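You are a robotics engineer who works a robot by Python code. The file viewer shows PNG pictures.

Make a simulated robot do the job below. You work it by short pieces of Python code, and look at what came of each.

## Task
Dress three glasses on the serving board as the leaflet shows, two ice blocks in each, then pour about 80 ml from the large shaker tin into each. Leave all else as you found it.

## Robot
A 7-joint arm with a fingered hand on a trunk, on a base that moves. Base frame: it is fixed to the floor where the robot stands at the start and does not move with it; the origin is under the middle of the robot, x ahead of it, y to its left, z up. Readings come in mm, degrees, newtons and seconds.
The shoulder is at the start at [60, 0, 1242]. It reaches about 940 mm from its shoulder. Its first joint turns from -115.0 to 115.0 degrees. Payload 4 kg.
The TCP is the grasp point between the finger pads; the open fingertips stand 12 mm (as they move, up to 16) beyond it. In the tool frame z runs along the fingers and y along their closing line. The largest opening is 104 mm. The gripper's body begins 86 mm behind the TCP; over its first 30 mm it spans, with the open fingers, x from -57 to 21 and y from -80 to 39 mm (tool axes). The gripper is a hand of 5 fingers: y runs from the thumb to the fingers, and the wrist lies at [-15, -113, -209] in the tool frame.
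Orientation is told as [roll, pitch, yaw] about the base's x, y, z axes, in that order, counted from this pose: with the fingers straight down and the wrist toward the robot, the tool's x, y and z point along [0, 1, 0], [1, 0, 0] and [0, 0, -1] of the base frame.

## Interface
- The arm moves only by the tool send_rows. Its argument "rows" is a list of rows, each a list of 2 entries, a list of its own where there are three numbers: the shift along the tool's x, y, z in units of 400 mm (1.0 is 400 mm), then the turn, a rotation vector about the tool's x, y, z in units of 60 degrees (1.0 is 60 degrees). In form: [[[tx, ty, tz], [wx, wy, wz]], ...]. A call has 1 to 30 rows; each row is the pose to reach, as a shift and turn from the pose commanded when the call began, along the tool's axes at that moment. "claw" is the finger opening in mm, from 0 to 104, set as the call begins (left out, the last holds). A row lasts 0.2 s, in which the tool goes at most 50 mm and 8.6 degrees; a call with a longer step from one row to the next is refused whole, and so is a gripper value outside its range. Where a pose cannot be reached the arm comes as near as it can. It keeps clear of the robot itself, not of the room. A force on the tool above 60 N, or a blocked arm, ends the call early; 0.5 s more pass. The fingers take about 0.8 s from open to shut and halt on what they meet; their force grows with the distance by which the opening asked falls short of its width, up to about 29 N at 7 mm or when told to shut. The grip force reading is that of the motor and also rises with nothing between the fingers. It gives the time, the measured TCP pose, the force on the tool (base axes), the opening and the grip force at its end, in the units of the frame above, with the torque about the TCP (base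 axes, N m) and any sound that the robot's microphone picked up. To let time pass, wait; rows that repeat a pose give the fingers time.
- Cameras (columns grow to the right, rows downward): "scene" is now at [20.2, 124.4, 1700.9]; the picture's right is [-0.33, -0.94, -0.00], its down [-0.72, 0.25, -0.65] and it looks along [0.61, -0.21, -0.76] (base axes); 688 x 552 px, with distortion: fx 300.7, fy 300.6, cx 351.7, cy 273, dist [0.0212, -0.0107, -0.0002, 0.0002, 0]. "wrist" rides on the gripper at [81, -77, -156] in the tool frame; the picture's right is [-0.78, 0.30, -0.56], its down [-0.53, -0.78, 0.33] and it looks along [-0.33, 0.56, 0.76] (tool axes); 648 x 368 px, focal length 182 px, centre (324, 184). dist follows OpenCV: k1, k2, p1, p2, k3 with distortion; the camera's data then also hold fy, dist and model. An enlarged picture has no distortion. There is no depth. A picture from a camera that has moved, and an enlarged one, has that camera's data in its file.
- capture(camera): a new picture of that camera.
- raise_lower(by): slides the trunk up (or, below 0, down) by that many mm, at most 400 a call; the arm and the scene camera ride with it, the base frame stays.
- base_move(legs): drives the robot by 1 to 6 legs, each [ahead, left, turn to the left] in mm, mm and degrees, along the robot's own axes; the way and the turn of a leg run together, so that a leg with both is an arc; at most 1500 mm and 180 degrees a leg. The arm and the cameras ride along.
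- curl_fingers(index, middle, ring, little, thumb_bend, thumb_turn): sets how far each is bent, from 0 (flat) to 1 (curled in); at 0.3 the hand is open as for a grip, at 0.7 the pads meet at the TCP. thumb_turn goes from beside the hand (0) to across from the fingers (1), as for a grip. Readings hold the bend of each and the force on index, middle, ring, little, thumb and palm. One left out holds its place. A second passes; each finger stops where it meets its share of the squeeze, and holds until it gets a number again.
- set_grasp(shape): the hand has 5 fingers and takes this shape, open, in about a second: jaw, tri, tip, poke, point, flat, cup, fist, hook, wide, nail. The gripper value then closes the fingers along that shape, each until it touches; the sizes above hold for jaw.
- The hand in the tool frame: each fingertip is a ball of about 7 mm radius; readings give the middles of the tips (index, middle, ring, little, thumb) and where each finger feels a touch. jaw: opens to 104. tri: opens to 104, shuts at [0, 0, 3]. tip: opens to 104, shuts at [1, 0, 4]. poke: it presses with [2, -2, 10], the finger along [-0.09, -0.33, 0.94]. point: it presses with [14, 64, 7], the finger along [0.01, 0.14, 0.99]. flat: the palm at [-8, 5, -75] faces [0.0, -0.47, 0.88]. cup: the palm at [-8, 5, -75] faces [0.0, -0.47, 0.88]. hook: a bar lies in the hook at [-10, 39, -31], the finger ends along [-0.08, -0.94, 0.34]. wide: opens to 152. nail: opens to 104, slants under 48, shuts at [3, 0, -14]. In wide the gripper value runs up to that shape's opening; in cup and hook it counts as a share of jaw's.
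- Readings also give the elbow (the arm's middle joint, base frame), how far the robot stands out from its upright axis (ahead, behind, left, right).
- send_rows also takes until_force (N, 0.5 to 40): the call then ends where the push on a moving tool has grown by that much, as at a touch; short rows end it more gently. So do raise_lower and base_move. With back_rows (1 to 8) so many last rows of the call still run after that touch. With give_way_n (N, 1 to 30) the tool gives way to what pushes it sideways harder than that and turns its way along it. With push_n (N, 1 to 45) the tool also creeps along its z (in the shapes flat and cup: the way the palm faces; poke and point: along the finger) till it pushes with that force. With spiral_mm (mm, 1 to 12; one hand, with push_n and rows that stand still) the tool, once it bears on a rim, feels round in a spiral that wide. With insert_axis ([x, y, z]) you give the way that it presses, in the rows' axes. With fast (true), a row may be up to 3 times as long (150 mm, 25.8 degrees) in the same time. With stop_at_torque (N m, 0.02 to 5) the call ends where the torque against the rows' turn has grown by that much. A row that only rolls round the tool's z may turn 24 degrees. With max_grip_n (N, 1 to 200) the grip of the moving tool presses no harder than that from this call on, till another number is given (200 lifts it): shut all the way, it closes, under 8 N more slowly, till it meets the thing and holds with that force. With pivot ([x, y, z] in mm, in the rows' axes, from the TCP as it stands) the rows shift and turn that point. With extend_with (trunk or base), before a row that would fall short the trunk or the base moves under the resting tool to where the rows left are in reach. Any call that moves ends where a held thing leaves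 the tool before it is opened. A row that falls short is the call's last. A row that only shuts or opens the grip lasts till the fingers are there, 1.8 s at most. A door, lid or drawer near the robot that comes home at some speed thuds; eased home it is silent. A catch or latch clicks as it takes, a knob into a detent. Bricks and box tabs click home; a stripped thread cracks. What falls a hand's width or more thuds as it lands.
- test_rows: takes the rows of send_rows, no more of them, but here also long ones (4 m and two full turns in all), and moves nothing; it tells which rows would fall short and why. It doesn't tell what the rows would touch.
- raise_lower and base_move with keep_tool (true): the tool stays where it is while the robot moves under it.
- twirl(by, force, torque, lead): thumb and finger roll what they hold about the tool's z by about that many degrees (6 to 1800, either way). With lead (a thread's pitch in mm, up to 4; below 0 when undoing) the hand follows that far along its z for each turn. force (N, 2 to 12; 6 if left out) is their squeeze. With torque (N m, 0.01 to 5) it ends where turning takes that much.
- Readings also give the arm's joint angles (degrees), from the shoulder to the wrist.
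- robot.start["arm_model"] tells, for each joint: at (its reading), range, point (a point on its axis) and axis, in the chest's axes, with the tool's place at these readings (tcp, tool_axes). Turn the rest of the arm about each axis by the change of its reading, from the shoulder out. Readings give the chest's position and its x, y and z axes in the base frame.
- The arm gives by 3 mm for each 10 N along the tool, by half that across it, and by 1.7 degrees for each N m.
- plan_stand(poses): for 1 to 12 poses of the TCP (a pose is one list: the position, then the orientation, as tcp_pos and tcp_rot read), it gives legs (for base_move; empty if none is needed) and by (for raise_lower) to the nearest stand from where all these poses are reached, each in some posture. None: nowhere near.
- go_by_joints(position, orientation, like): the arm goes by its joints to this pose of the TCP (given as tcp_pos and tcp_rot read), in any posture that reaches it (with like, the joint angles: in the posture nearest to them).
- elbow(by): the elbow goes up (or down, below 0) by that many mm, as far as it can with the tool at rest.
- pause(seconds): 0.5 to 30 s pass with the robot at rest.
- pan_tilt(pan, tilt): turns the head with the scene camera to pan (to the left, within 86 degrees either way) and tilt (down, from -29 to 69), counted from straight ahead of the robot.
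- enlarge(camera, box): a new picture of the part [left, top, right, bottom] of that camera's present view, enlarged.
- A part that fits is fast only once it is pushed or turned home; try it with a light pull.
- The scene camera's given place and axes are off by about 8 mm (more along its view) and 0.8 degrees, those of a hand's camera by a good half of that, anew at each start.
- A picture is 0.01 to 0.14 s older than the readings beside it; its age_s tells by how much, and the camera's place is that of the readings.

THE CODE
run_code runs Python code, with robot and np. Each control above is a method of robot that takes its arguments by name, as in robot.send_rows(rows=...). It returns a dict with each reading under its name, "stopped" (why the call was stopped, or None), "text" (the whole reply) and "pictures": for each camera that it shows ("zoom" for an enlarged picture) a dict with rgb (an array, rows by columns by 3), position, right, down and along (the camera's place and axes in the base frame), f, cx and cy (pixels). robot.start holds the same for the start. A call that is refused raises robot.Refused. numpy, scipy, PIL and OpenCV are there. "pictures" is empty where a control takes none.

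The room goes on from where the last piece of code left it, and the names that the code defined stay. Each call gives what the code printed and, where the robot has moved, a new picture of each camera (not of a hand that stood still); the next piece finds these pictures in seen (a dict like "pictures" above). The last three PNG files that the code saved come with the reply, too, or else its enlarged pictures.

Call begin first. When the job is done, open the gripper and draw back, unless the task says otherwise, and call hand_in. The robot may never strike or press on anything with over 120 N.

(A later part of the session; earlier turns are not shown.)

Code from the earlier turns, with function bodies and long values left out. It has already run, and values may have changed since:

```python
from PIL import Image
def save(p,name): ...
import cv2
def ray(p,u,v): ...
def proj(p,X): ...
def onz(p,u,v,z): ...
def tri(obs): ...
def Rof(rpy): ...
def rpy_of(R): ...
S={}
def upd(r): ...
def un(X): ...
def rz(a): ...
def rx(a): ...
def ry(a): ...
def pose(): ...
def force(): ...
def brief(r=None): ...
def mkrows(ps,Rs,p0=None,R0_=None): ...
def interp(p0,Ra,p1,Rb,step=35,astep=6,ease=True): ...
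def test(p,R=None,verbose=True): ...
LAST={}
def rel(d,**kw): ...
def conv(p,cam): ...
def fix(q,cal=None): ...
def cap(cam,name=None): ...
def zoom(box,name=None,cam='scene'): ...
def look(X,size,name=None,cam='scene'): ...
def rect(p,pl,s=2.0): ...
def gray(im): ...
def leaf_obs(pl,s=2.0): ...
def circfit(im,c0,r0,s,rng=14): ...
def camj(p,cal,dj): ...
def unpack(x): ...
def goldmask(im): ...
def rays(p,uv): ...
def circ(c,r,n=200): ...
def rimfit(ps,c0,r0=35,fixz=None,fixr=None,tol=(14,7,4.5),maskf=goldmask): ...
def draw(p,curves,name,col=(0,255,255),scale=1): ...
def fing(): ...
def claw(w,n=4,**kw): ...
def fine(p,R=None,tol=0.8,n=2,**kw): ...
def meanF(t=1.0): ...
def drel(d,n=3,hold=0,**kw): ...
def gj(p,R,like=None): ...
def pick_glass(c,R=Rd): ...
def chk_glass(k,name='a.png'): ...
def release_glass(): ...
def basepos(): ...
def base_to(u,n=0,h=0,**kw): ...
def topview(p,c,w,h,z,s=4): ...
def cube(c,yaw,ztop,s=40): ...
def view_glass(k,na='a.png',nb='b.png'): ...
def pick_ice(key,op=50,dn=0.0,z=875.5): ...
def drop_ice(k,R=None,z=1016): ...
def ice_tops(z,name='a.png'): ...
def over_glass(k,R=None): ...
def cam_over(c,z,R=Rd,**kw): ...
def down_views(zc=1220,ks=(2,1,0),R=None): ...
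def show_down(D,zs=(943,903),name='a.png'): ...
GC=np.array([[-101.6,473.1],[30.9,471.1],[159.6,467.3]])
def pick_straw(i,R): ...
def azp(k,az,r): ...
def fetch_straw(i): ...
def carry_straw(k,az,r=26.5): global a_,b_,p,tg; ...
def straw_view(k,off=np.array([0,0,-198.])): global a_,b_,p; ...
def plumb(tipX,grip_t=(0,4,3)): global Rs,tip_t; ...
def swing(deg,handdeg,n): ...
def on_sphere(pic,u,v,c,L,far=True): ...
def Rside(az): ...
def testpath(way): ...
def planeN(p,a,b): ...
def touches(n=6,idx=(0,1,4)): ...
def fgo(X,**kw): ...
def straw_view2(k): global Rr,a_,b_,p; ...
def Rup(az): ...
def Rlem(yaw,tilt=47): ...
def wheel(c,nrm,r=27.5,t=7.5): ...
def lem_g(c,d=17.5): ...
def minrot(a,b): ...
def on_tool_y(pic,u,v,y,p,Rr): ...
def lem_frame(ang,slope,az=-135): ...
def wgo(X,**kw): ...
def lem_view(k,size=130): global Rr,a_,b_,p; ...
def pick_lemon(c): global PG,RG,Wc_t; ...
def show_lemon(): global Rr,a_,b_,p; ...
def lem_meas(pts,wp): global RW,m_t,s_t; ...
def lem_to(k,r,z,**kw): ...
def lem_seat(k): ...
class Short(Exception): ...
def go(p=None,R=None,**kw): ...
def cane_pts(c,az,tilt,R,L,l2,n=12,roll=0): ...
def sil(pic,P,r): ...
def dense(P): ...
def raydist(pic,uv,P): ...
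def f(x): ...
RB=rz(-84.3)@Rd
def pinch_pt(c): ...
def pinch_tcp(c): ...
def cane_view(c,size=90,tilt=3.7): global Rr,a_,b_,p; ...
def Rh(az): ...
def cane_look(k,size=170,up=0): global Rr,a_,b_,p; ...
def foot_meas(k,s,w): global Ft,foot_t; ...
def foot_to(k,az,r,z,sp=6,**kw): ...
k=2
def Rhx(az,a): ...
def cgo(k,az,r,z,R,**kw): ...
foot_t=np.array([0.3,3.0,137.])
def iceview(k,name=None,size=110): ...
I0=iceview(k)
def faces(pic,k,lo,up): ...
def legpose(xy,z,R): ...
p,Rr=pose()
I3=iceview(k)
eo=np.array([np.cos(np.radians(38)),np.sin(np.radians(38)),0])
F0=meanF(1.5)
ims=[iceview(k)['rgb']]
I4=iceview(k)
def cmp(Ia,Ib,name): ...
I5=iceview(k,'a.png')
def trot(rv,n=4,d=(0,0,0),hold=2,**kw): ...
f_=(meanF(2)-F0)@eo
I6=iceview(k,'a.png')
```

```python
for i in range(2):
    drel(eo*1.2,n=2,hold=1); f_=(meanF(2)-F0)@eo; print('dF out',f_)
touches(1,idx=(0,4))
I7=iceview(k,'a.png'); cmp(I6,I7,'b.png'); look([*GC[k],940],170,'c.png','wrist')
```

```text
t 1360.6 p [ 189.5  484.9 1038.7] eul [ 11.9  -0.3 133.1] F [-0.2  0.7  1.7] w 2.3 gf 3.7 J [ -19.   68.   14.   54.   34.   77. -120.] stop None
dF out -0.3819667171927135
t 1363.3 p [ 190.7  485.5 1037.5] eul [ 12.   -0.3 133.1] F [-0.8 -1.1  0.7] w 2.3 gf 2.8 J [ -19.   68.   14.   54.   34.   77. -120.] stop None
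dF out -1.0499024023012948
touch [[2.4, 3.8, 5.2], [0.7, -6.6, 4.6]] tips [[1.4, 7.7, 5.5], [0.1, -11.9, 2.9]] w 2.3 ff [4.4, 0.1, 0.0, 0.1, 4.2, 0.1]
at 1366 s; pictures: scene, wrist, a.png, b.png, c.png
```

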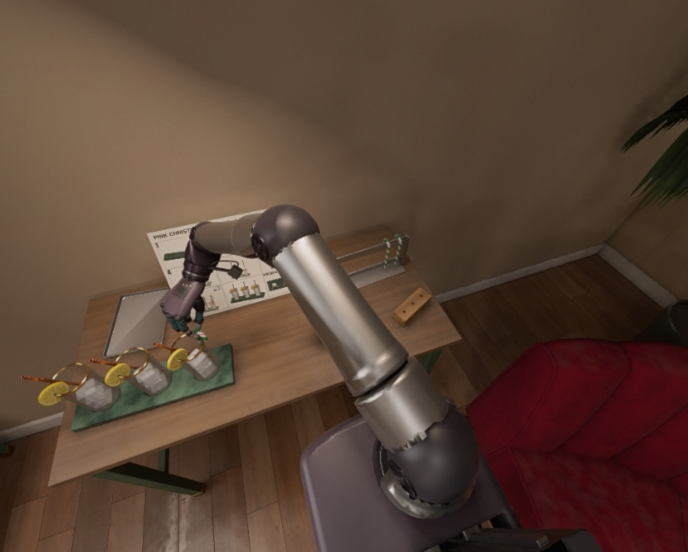

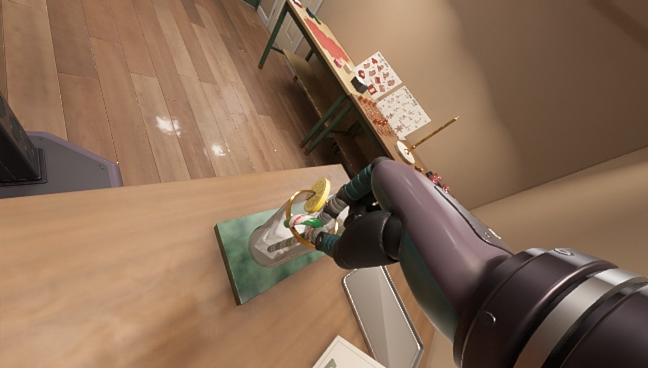

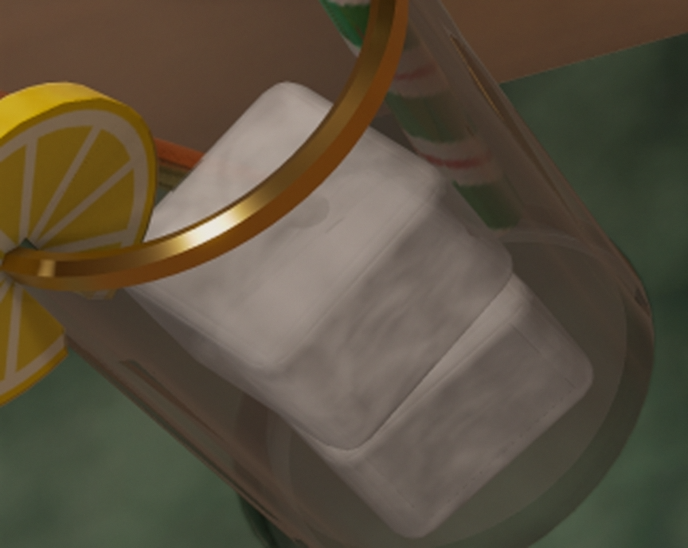

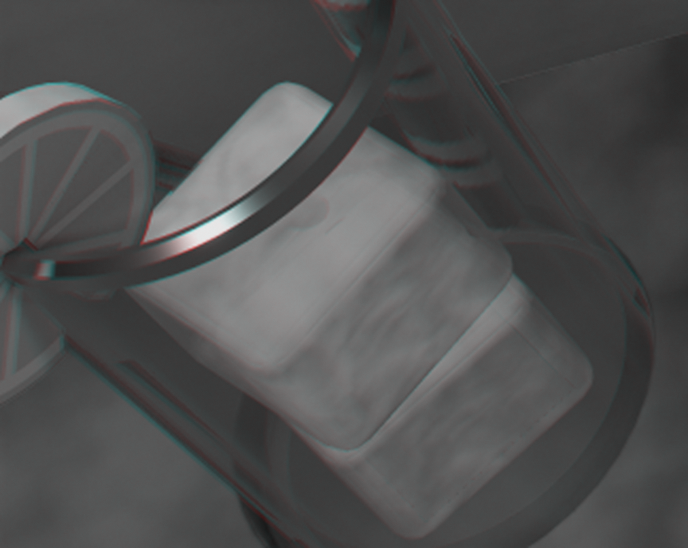

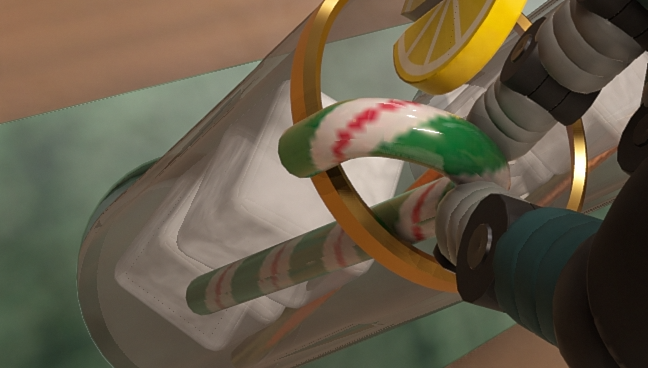

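```python
trot([10,0,0],n=8,d=-eo*9); touches(1,idx=(0,4))
I8=look([*GC[k],900],125,None)
def rectfloor(I,k,zs=(866,906,946),name='a.png'):
    ims=[]
    for z in zs:
        im=topview(I,GC[k],90,90,z,5).copy(); R_=32.2+(z-866)*2.6/135
        cv2.circle(im,(225,225),int(R_*5),(0,255,255),1,cv2.LINE_AA); cv2.drawMarker(im,(225,225),(0,255,255),cv2.MARKER_CROSS,10,1); ims.append(im)
    Image.fromarray(np.hstack(ims)).save(name)
rectfloor(I8,k); rectfloor(I0,k,name='b.png')
```

```text
t 1367.9 p [ 182.8  481.3 1036.6] eul [  2.   -0.5 133.1] F [-0.1  0.9  0.1] w 2.3 gf 3.3 J [ -24.   63.   11.   58.   30.   71. -116.] stop None
touch [[2.4, 2.9, 5.2], [-0.2, -5.1, 5.2]] tips [[1.4, 7.7, 5.5], [0.1, -11.9, 2.9]] w 2.3 ff [4.3, 0.1, 0.0, 0.0, 4.3, 0.0]
at 1368 s; pictures: scene, wrist, a.png, b.png
```

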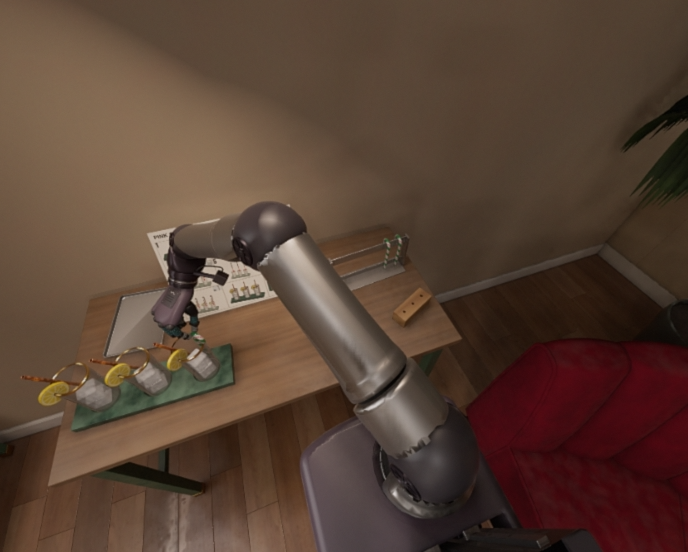

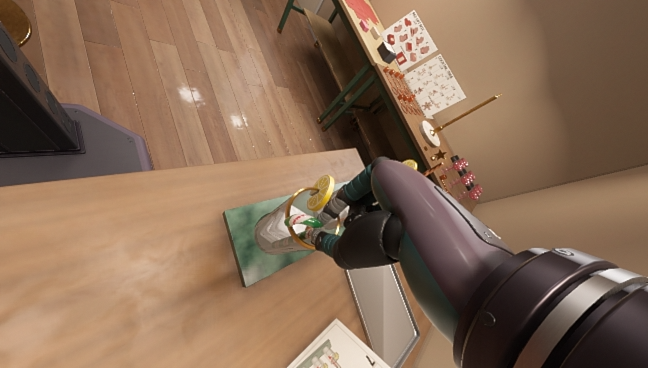

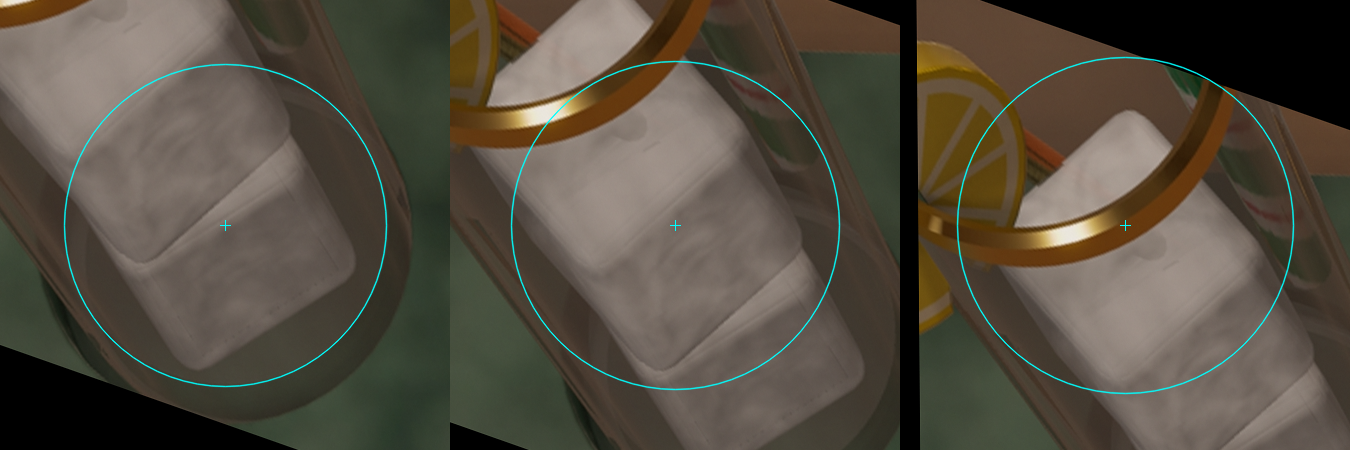

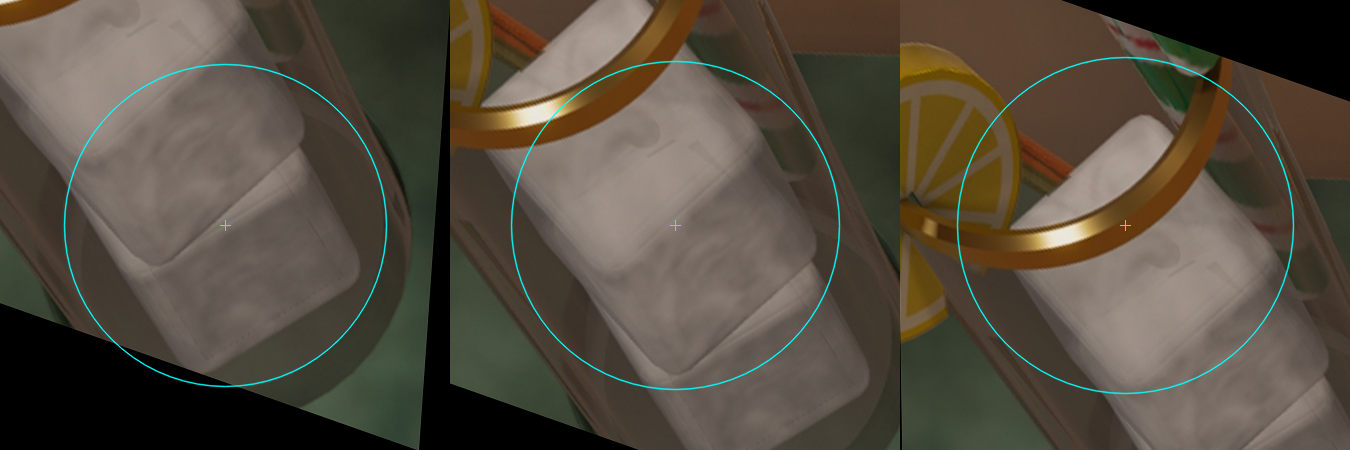

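```python
drel([0,0,60],n=14,hold=1); touches(1,idx=(0,4))
go(np.r_[azp(2,-10,14),1097],Rh(308),step=4,astep=1.5); upd(robot.pause(seconds=1))
cane_look(k,130,up=15)
```

```text
t 1371.6 p [ 182.7  479.9 1096.9] eul [  2.   -0.5 133.1] F [0.4 0.3 0. ] w 2.5 gf 2.5 J [ -24.   58.   10.   58.   30.   76. -113.] stop None
touch [[2.1, 3.0, 5.0], [0.5, -5.8, 5.2]] tips [[1.4, 7.7, 5.5], [0.1, -11.9, 2.9]] w 2.5 ff [4.2, 0.1, 0.0, 0.0, 4.2, 0.0]
t 1374.0 p [ 174.5  465.4 1097. ] eul [  0.2   0.2 128.1] F [0.  0.4 1. ] w 2.5 gf 3.4 J [ -26.   54.   10.   64.   32.   70. -109.] stop None
at 1375 s; pictures: scene, wrist, a.png, b.png
```

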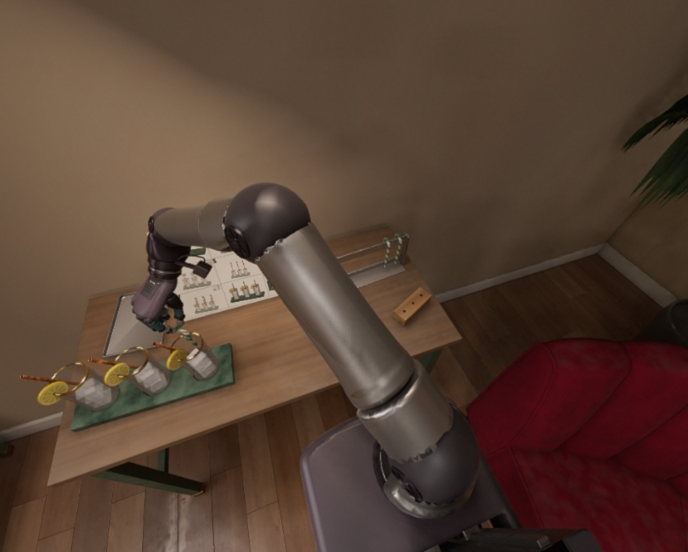

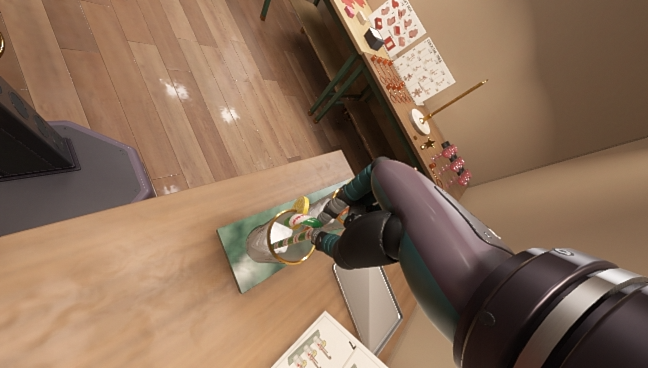

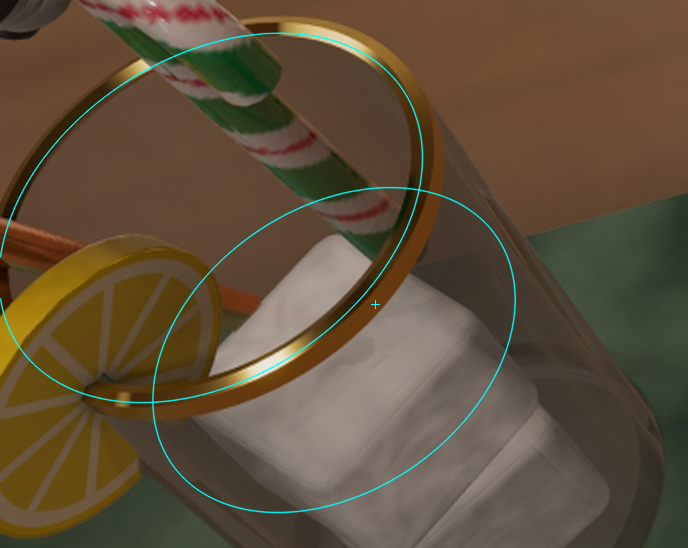

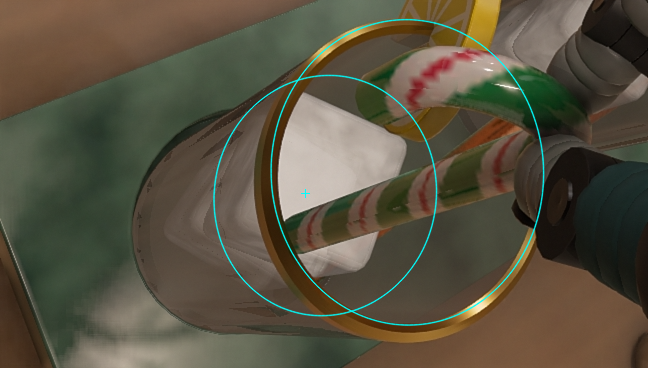

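```python
foot_meas(k,(403,250),(292,240))
foot_t=foot_t*137/np.linalg.norm(foot_t)
a_c=np.degrees(np.arctan2(-1.4-foot_t[1],132)); print(a_c)
Rc=Rhx(308,a_c)
cgo(k,-50,20,960,Rc,step=3,astep=1); foot_to(k,-53,28.5,953,sp=2); upd(robot.pause(seconds=1))
cane_look(k,120,up=5)
```

```text
foot [180.3 472.5 960.9] res [1.3 1.3] tool [ -2.5  -9.3 136.2] r 21.4 az 14.0
3.4375153069643414
t 1376.8 p [ 173.   450.4 1097. ] eul [  3.1   0.  128.1] F [ 0.6  0.4 -0.9] w 2.5 gf 2.9 J [ -25.   53.   11.   67.   33.   69. -111.] stop None
t 1378.6 p [ 177.3  441.1 1089.9] eul [  3.3   0.1 128.1] F [-0.7  0.5  0.2] w 2.5 gf 3.2 J [ -24.   52.   12.   70.   34.   67. -112.] stop None
at 1380 s; pictures: scene, wrist, a.png, b.png
```

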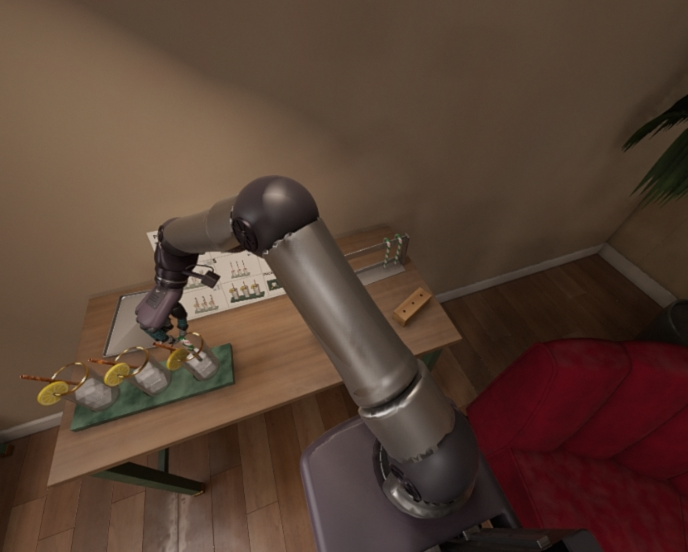

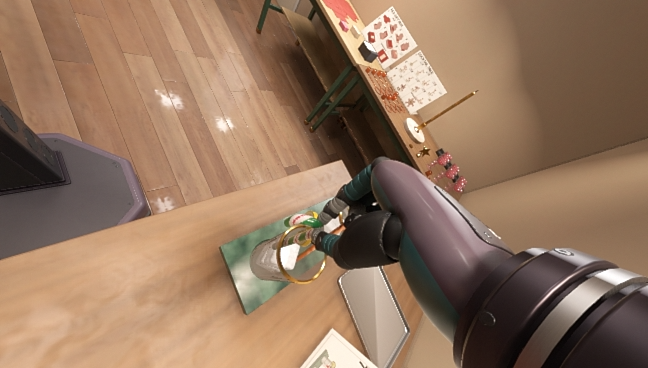

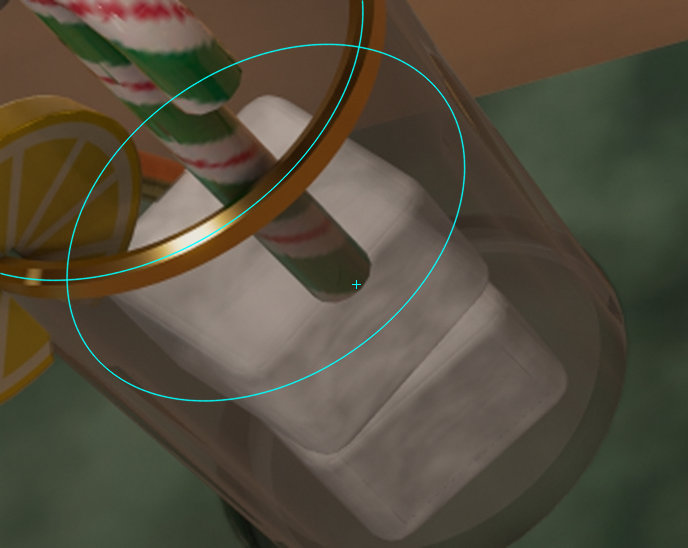

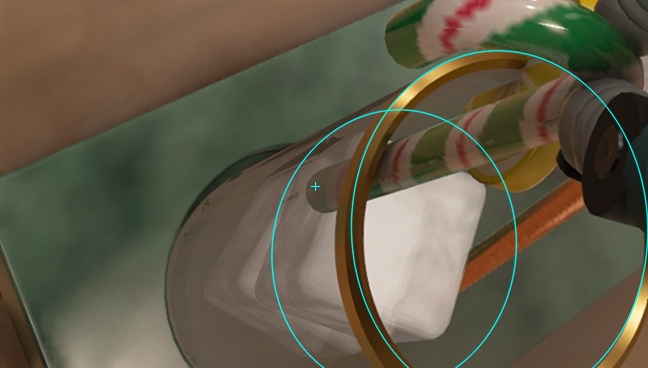

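```python
foot_meas(k,(341,278),(326,189)); foot_t=foot_t*137/np.linalg.norm(foot_t)
trot([0,2.5,0],n=4); upd(robot.pause(seconds=1))
F0=meanF(1.5)
drel([0,0,-14],n=10,hold=1,until_force=1.6); print('dF',meanF(1)-F0); touches(1,idx=(0,4))
cane_look(k,120,up=5)
```

```text
foot [175.2 445.2 952.9] res [0.2 0.2] tool [ -5.2  -8.7 136.4] r 27.1 az -55.0
t 1380.8 p [ 176.   440.6 1090.8] eul [  3.3   2.6 127.9] F [-0.3 -0.1 -0.3] w 2.5 gf 3.2 J [ -25.   54.   11.   68.   33.   70. -109.] stop None
t 1385.9 p [ 177.   440.6 1075.7] eul [  3.3   2.6 127.9] F [-0.4  1.1  0.4] w 2.5 gf 3.0 J [ -25.   55.   12.   68.   33.   68. -110.] stop None
dF [ 0.3 -0.4  0.2]
touch [[1.0, 3.0, 4.9], [1.4, -5.8, 5.3]] tips [[1.4, 7.7, 5.5], [0.1, -11.9, 2.9]] w 2.5 ff [4.2, 0.1, 0.0, 0.1, 4.1, 0.0]
at 1388 s; pictures: scene, wrist, a.png, b.png
```

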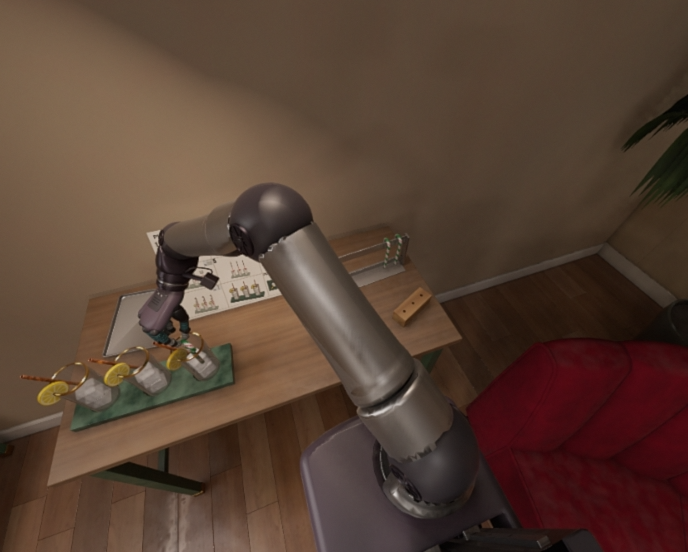

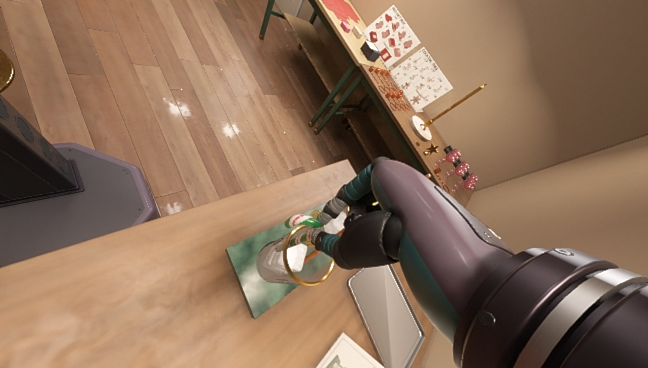

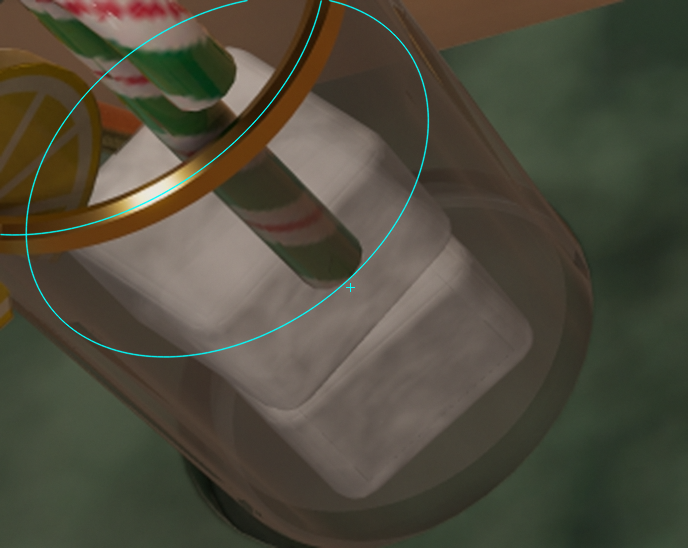

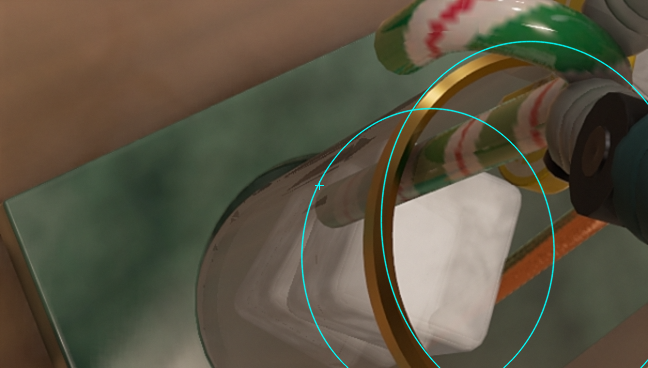

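```python
drel([-1.2,0.4,-27],n=10,hold=1,until_force=1.6)
if not LAST['r']['stopped']: drel([-0.3,0.2,-14],n=10,hold=1,until_force=1.6)
print('dF',meanF(1)-F0); touches(1,idx=(0,4))
cane_look(k,150,up=35); print(p+Rr@foot_t)
```

```text
t 1392.9 p [ 174.7  440.6 1048.7] eul [  3.3   2.6 127.9] F [ 0.3 -0.2  0.2] w 2.5 gf 2.8 J [ -26.   58.   10.   68.   34.   66. -112.] stop None
t 1395.3 p [ 175.2  441.1 1035.6] eul [  3.3   2.6 128. ] F [ 1.1 -0.9 -0.9] w 2.5 gf 2.8 J [ -25.   59.   11.   68.   34.   66. -113.] stop None
dF [-0.  -0.4  0. ]
touch [[1.4, 2.9, 5.0], [1.4, -6.3, 5.1]] tips [[1.4, 7.7, 5.5], [0.1, -11.9, 2.9]] w 2.5 ff [4.1, 0.1, 0.0, 0.0, 4.2, 0.0]
[176.3 441.  898.6]
at 1397 s; pictures: scene, wrist, a.png, b.png
```

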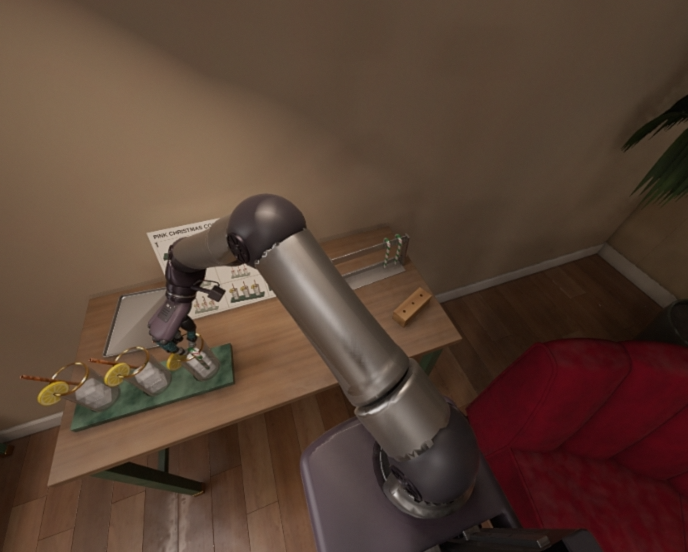

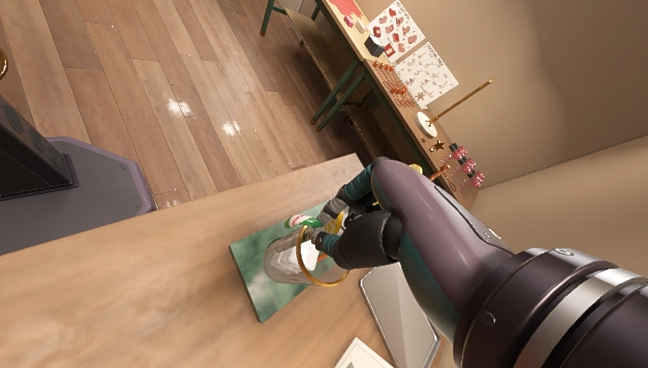

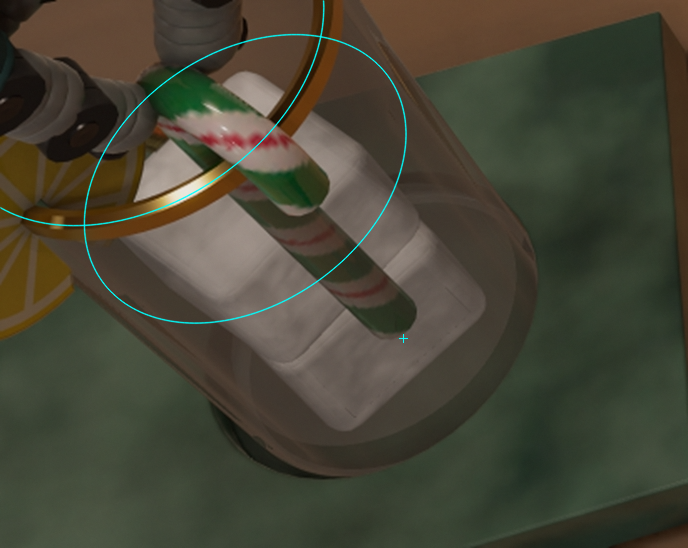

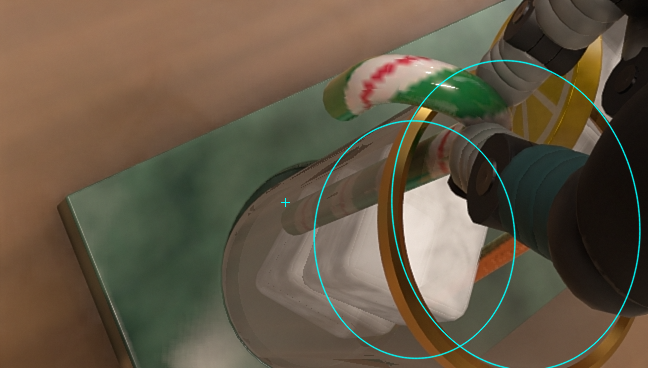

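```python
p,_=pose(); dd=np.r_[azp(k,-50,29.5),1016.5]-p; print(dd)
drel(dd,n=10,hold=1,until_force=1.6); print('dF',meanF(1)-F0)
look([*azp(k,-50,35),1000],130,'c.png','wrist')
if not LAST['r']['stopped']:
    claw(18,6,max_grip_n=15); fing()
    look([*azp(k,-50,30),980],170,'a.png'); look([*azp(k,-50,35),1000],130,'b.png','wrist')
```

```text
[  3.5   3.5 -19.1]
t 1399.2 p [ 178.2  444.5 1015.3] eul [  3.3   2.6 127.9] F [-0.4 -0.1 -0.2] w 2.7 gf 2.9 J [ -25.   62.   11.   67.   34.   65. -114.] stop None
dF [ 0.2 -0.3  0.1]
{'gripper_width': 17.0, 'finger_force': 0.1, 'shape': 'tip', 'bend': [0.62, 0.93, 0.95, 0.96, 0.64, 1.0], 'finger forces': [0.1, 0.0, 0.1, 0.0, 0.0, 0.1], 'fingertips': [[0.0, 16.9, 4.7], [-8.0, -4.4, -47.4], [-24.6, -6.7, -55.4], [-37.5, -8.0, -61.6], [1.0, -17.4, 3.0]]}
at 1402 s; pictures: scene, wrist, c.png, a.png, b.png
```

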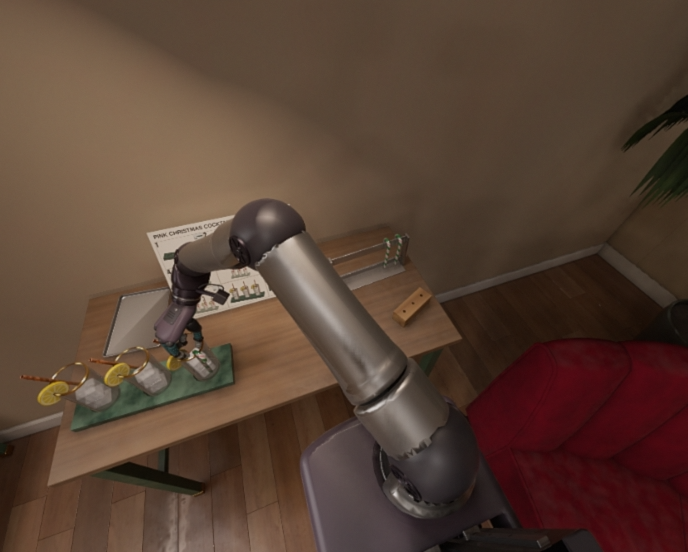

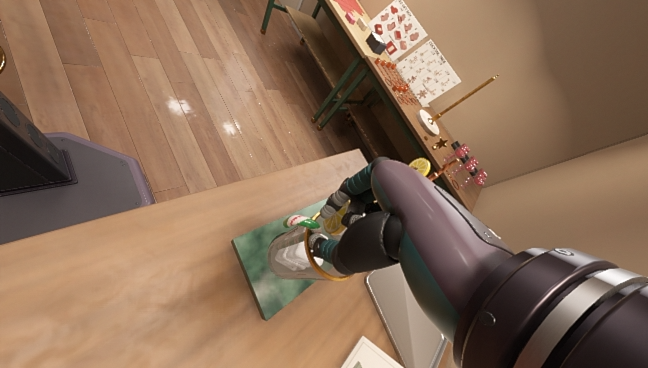

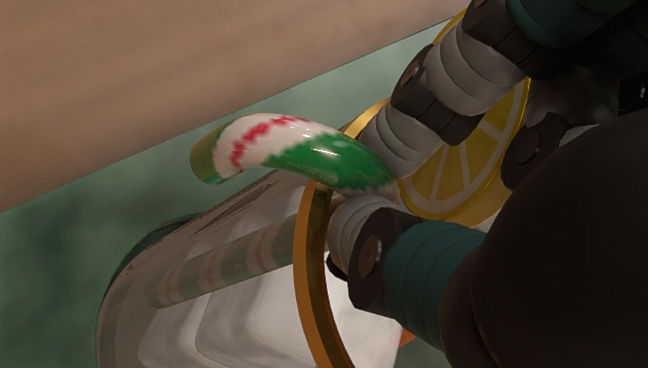

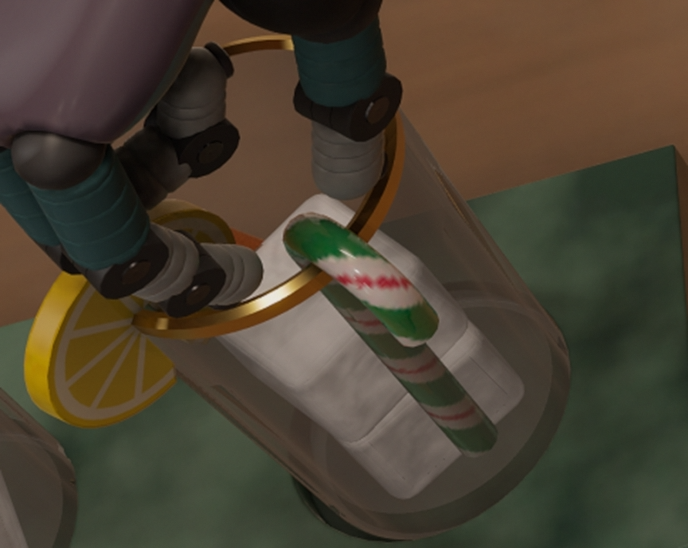

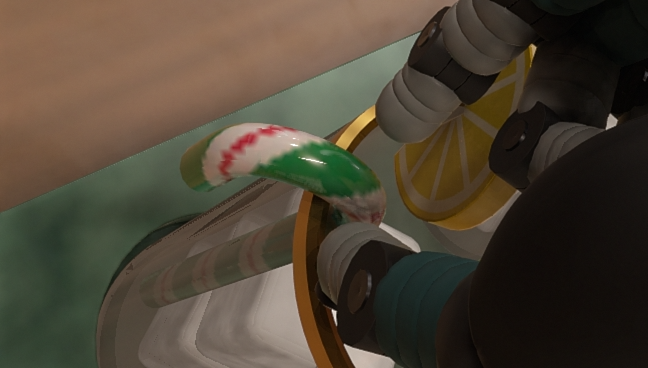

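```python
drel([1,0,25],n=6); drel([8,-5,90],n=8)
a_=look([*azp(k,-50,25),960],190,None); b_=look([*azp(k,-50,30),970],200,None,'wrist')
P=cane_pts(np.r_[azp(k,-50,41),992.5],-50,0.5,15,122,11)
draw(a_,sil(a_,P,5),'a.png'); draw(b_,sil(b_,P,5),'b.png')
```

```text
t 1403.8 p [ 179.6  445.  1040.8] eul [  3.3   2.6 127.9] F [ 0.4  0.3 -0.4] w 17.0 gf 0.0 J [ -25.   59.   11.   67.   33.   66. -113.] stop None
t 1405.9 p [ 189.5  439.  1131.6] eul [  3.4   2.6 128. ] F [ 0.3 -0.2  0.5] w 17.0 gf 0.1 J [ -24.   49.   11.   69.   33.   73. -108.] stop None
at 1406 s; pictures: scene, wrist, a.png, b.png
```

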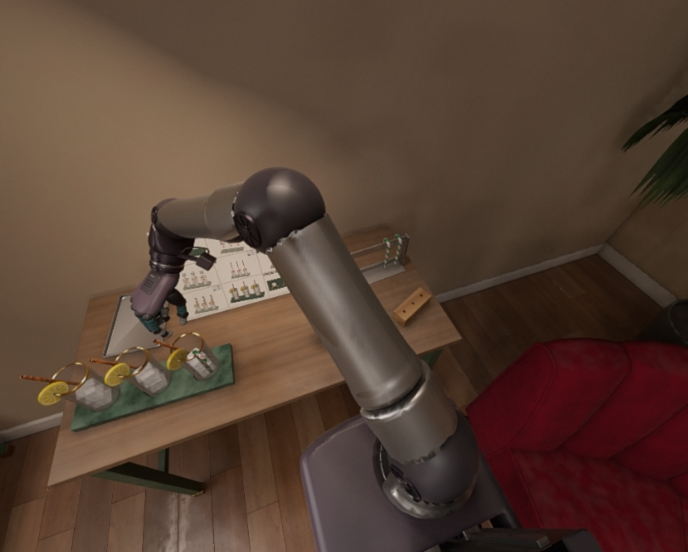

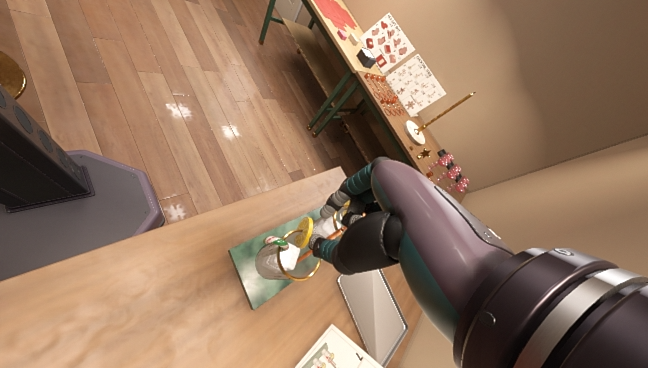

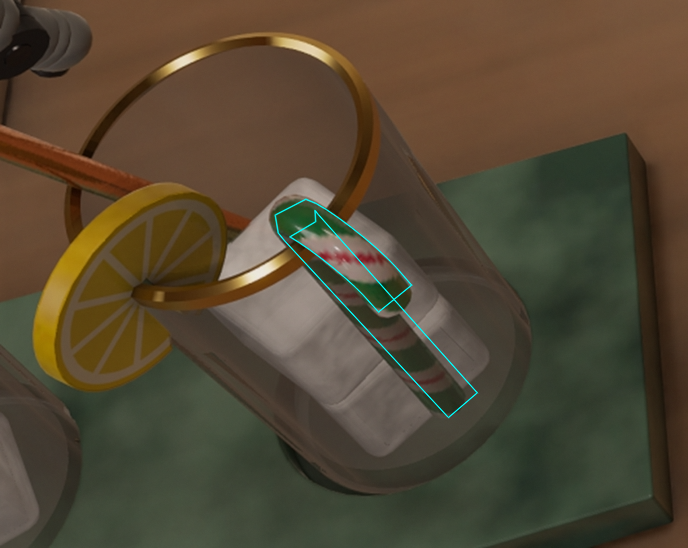

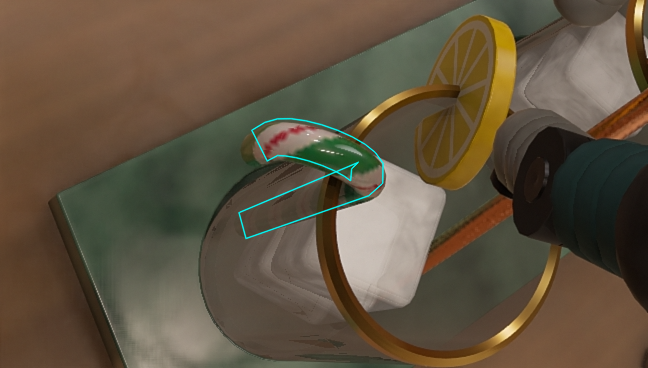

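```python
go([300,500,1210],Rh(290),step=30)
J1=look([*GC[1],900],125,None); J0=look([*GC[0],900],125,None)
rectfloor(J1,1,name='a.png'); rectfloor(J0,0,name='c.png')
go([450,580,1210],Rh(225),step=30); go([650,590,1210],Rh(150),step=30); 
CC=np.array([799.3,658.3,981.5])
go(pinch_tcp(CC)+[0,0,100],RB,step=25); print(un(S['elbow']))
claw(20,3,max_grip_n=20)
fine(pinch_tcp(CC)+[0,0,27],RB,step=15)
cane_view(CC); Image.open('a.png').save('d.png'); rectfloor(J1,1,name='a.png')
```

```text
t 1407.8 p [ 299.7  501.3 1209.7] eul [ -0.2  -0.3 110.1] F [ 0.6 -0.7  0.3] w 17.0 gf 0.0 J [ -14.   37.    6.   74.   35.   73. -103.] stop None
t 1410.7 p [ 446.4  578.9 1211.5] eul [-0.4  0.4 45.2] F [ 0.7 -0.  -1.3] w 17.0 gf 0.1 J [ -9.  27.  -9.  89.  43.  43. -70.] stop None
  !! off by 4.1 0.6
t 1414.2 p [ 651.6  589.1 1207.2] eul [  0.4   0.3 -29.8] F [ 0.6 -0.2  0.5] w 17.0 gf 0.0 J [-34.  33. -54.  95.  28.  29.   3.] stop None
  !! off by 3.3 0.5
t 1417.0 p [ 802.4  649.  1097. ] eul [  0.   -0.3 -84.5] F [-1.3  0.1 -0.9] w 17.0 gf 0.1 J [-16.  73. -68.  62.  34.  56.  56.] stop None
[ 468.8  357.5 1367.2]
t 1421.5 p [ 800.4  648.2 1022.5] eul [  0.2  -0.2 -84.6] F [-1.  -0.1  0.5] w 17.3 gf 0.0 J [-16.  79. -65.  64.  35.  50.  60.] stop None
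at 1422 s; pictures: scene, wrist, b.png, d.png, a.png
```

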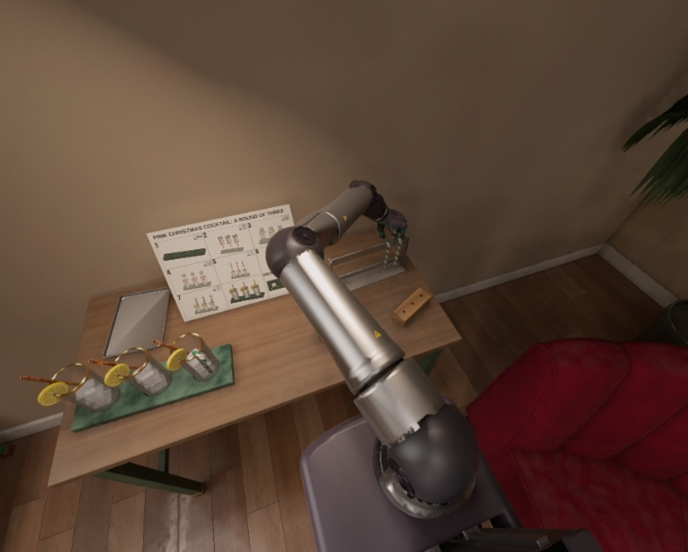

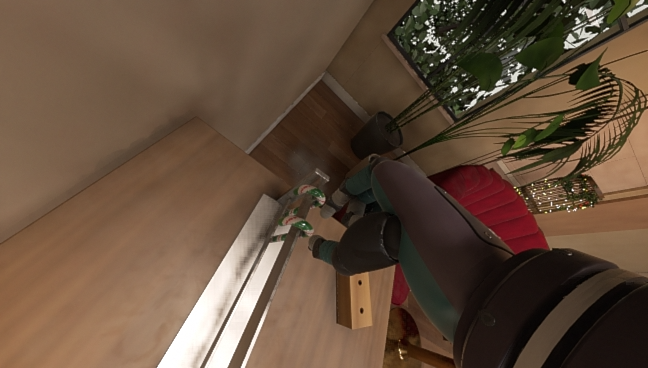

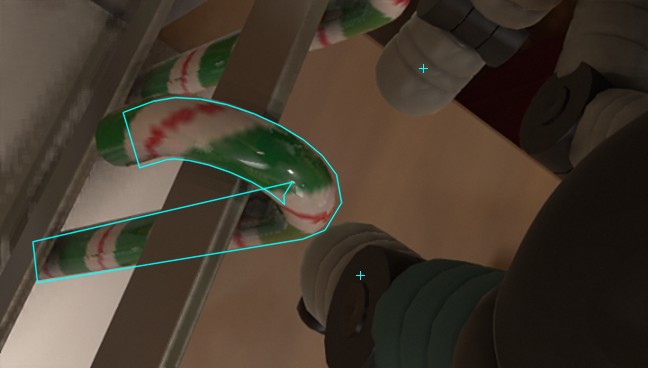

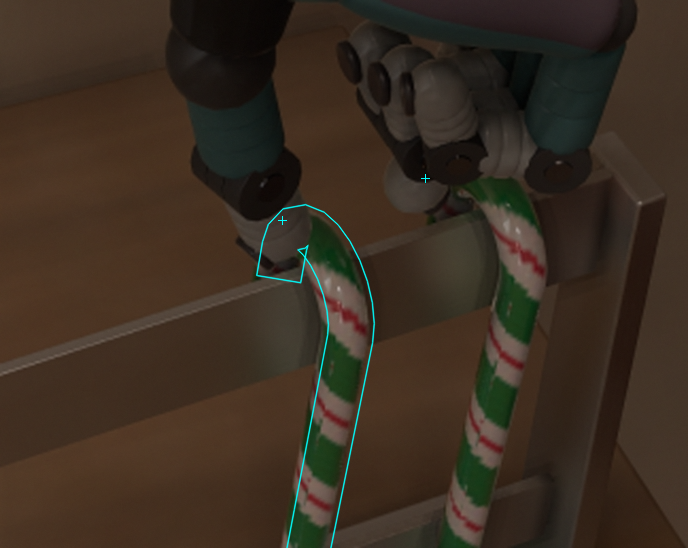

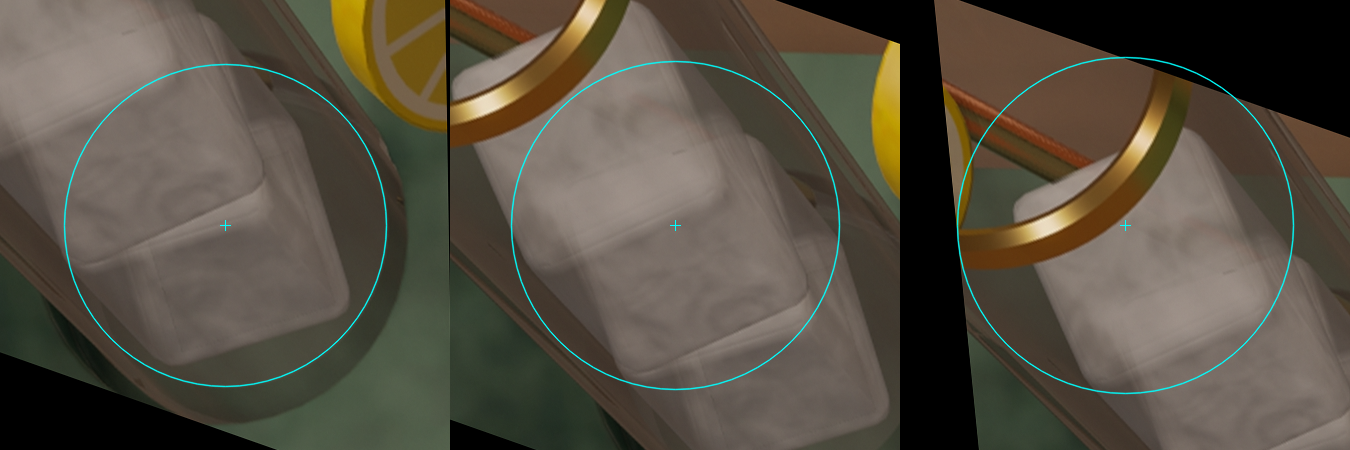

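```python
F0=meanF(1)
p,_=pose(); drel(pinch_tcp(CC)-p+[-0.5,0,0],n=10,hold=1,until_force=2.5); print(pinch_tcp(CC), meanF(1)-F0)
cane_view(CC,70); Image.open('b.png').save('c.png')
claw(0,8,max_grip_n=5.5); touches(5,idx=(0,4)); brief()
cane_view(CC,70)
```

```text
t 1425.0 p [801.6 648.6 996. ] eul [  0.2   0.  -84.7] F [ 0.1 -0.1  1.4] w 17.4 gf 0.1 J [-16.  82. -64.  62.  36.  48.  61.] stop None
[801.7 648.  995.7] [ 0.1 -0.1 -0.6]
touch [[1.1, 5.2, 4.3], [0.9, -5.9, 2.8]] tips [[0.9, 10.0, 3.9], [0.0, -12.7, 3.9]] w 5.9 ff [3.6, 0.1, 0.0, 0.0, 3.2, 0.1]
t 1430.3 p [801.9 648.4 996. ] eul [  0.2  -0.1 -84.7] F [-0.7 -1.  -0.3] w 5.9 gf 2.7 J [-16.  82. -64.  62.  36.  48.  61.] stop None
at 1430 s; pictures: scene, wrist, c.png, a.png, b.png
```

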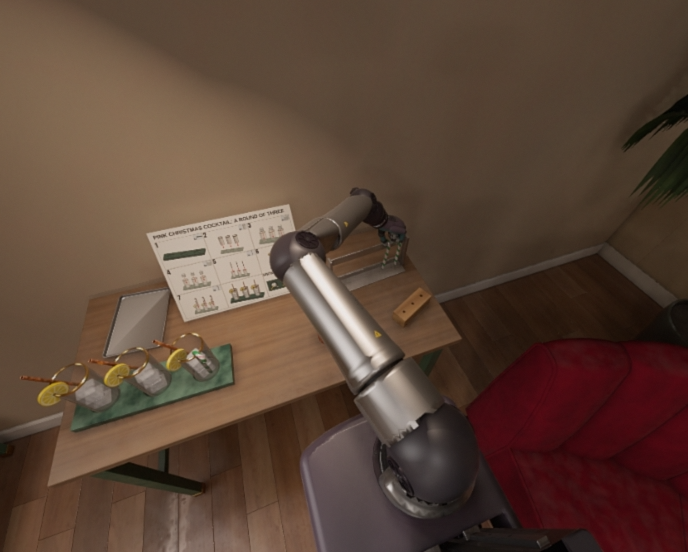

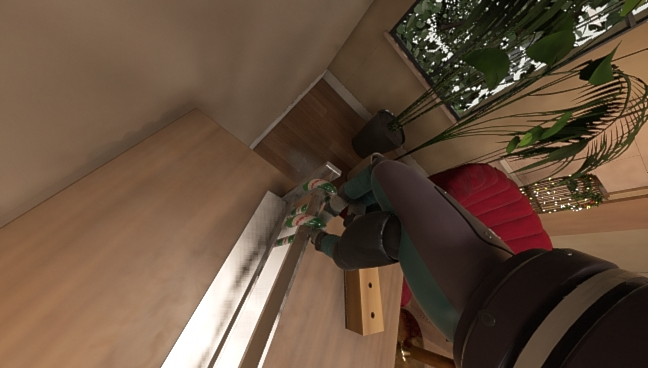

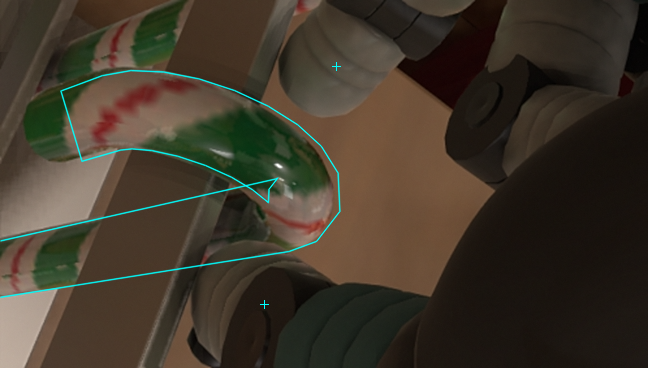

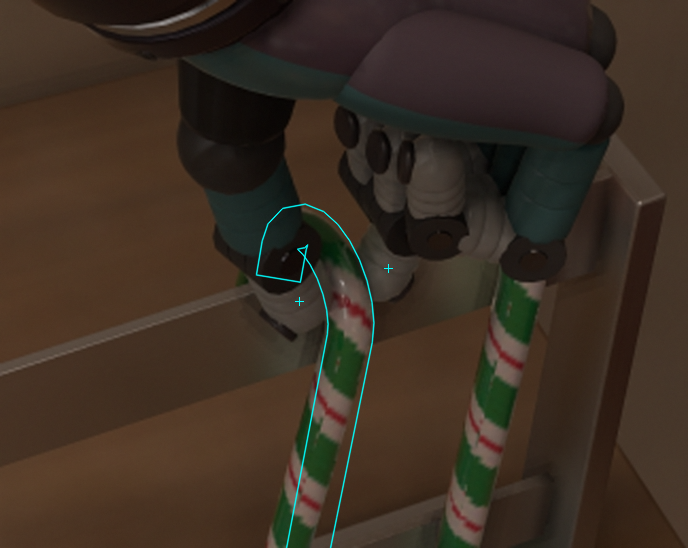

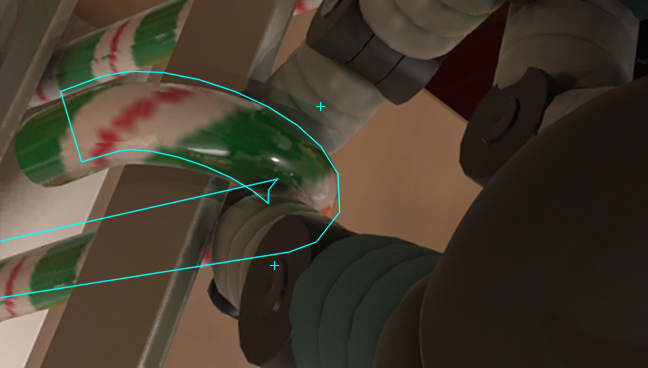

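```python
claw(0,8,max_grip_n=6); touches(5,idx=(0,4)); brief()
cane_view(CC,70)
```

```text
touch [[0.8, 5.0, 4.2], [0.9, -5.9, 2.9]] tips [[1.2, 9.1, 3.7], [0.0, -12.7, 3.9]] w 5.8 ff [3.5, 0.0, 0.1, 0.0, 3.0, 0.1]
t 1434.5 p [802.  648.5 996. ] eul [  0.2  -0.1 -84.7] F [-0.4  0.   0.3] w 5.8 gf 2.6 J [-16.  82. -64.  62.  36.  48.  61.] stop None
at 1434 s; pictures: scene, wrist, a.png, b.png
```

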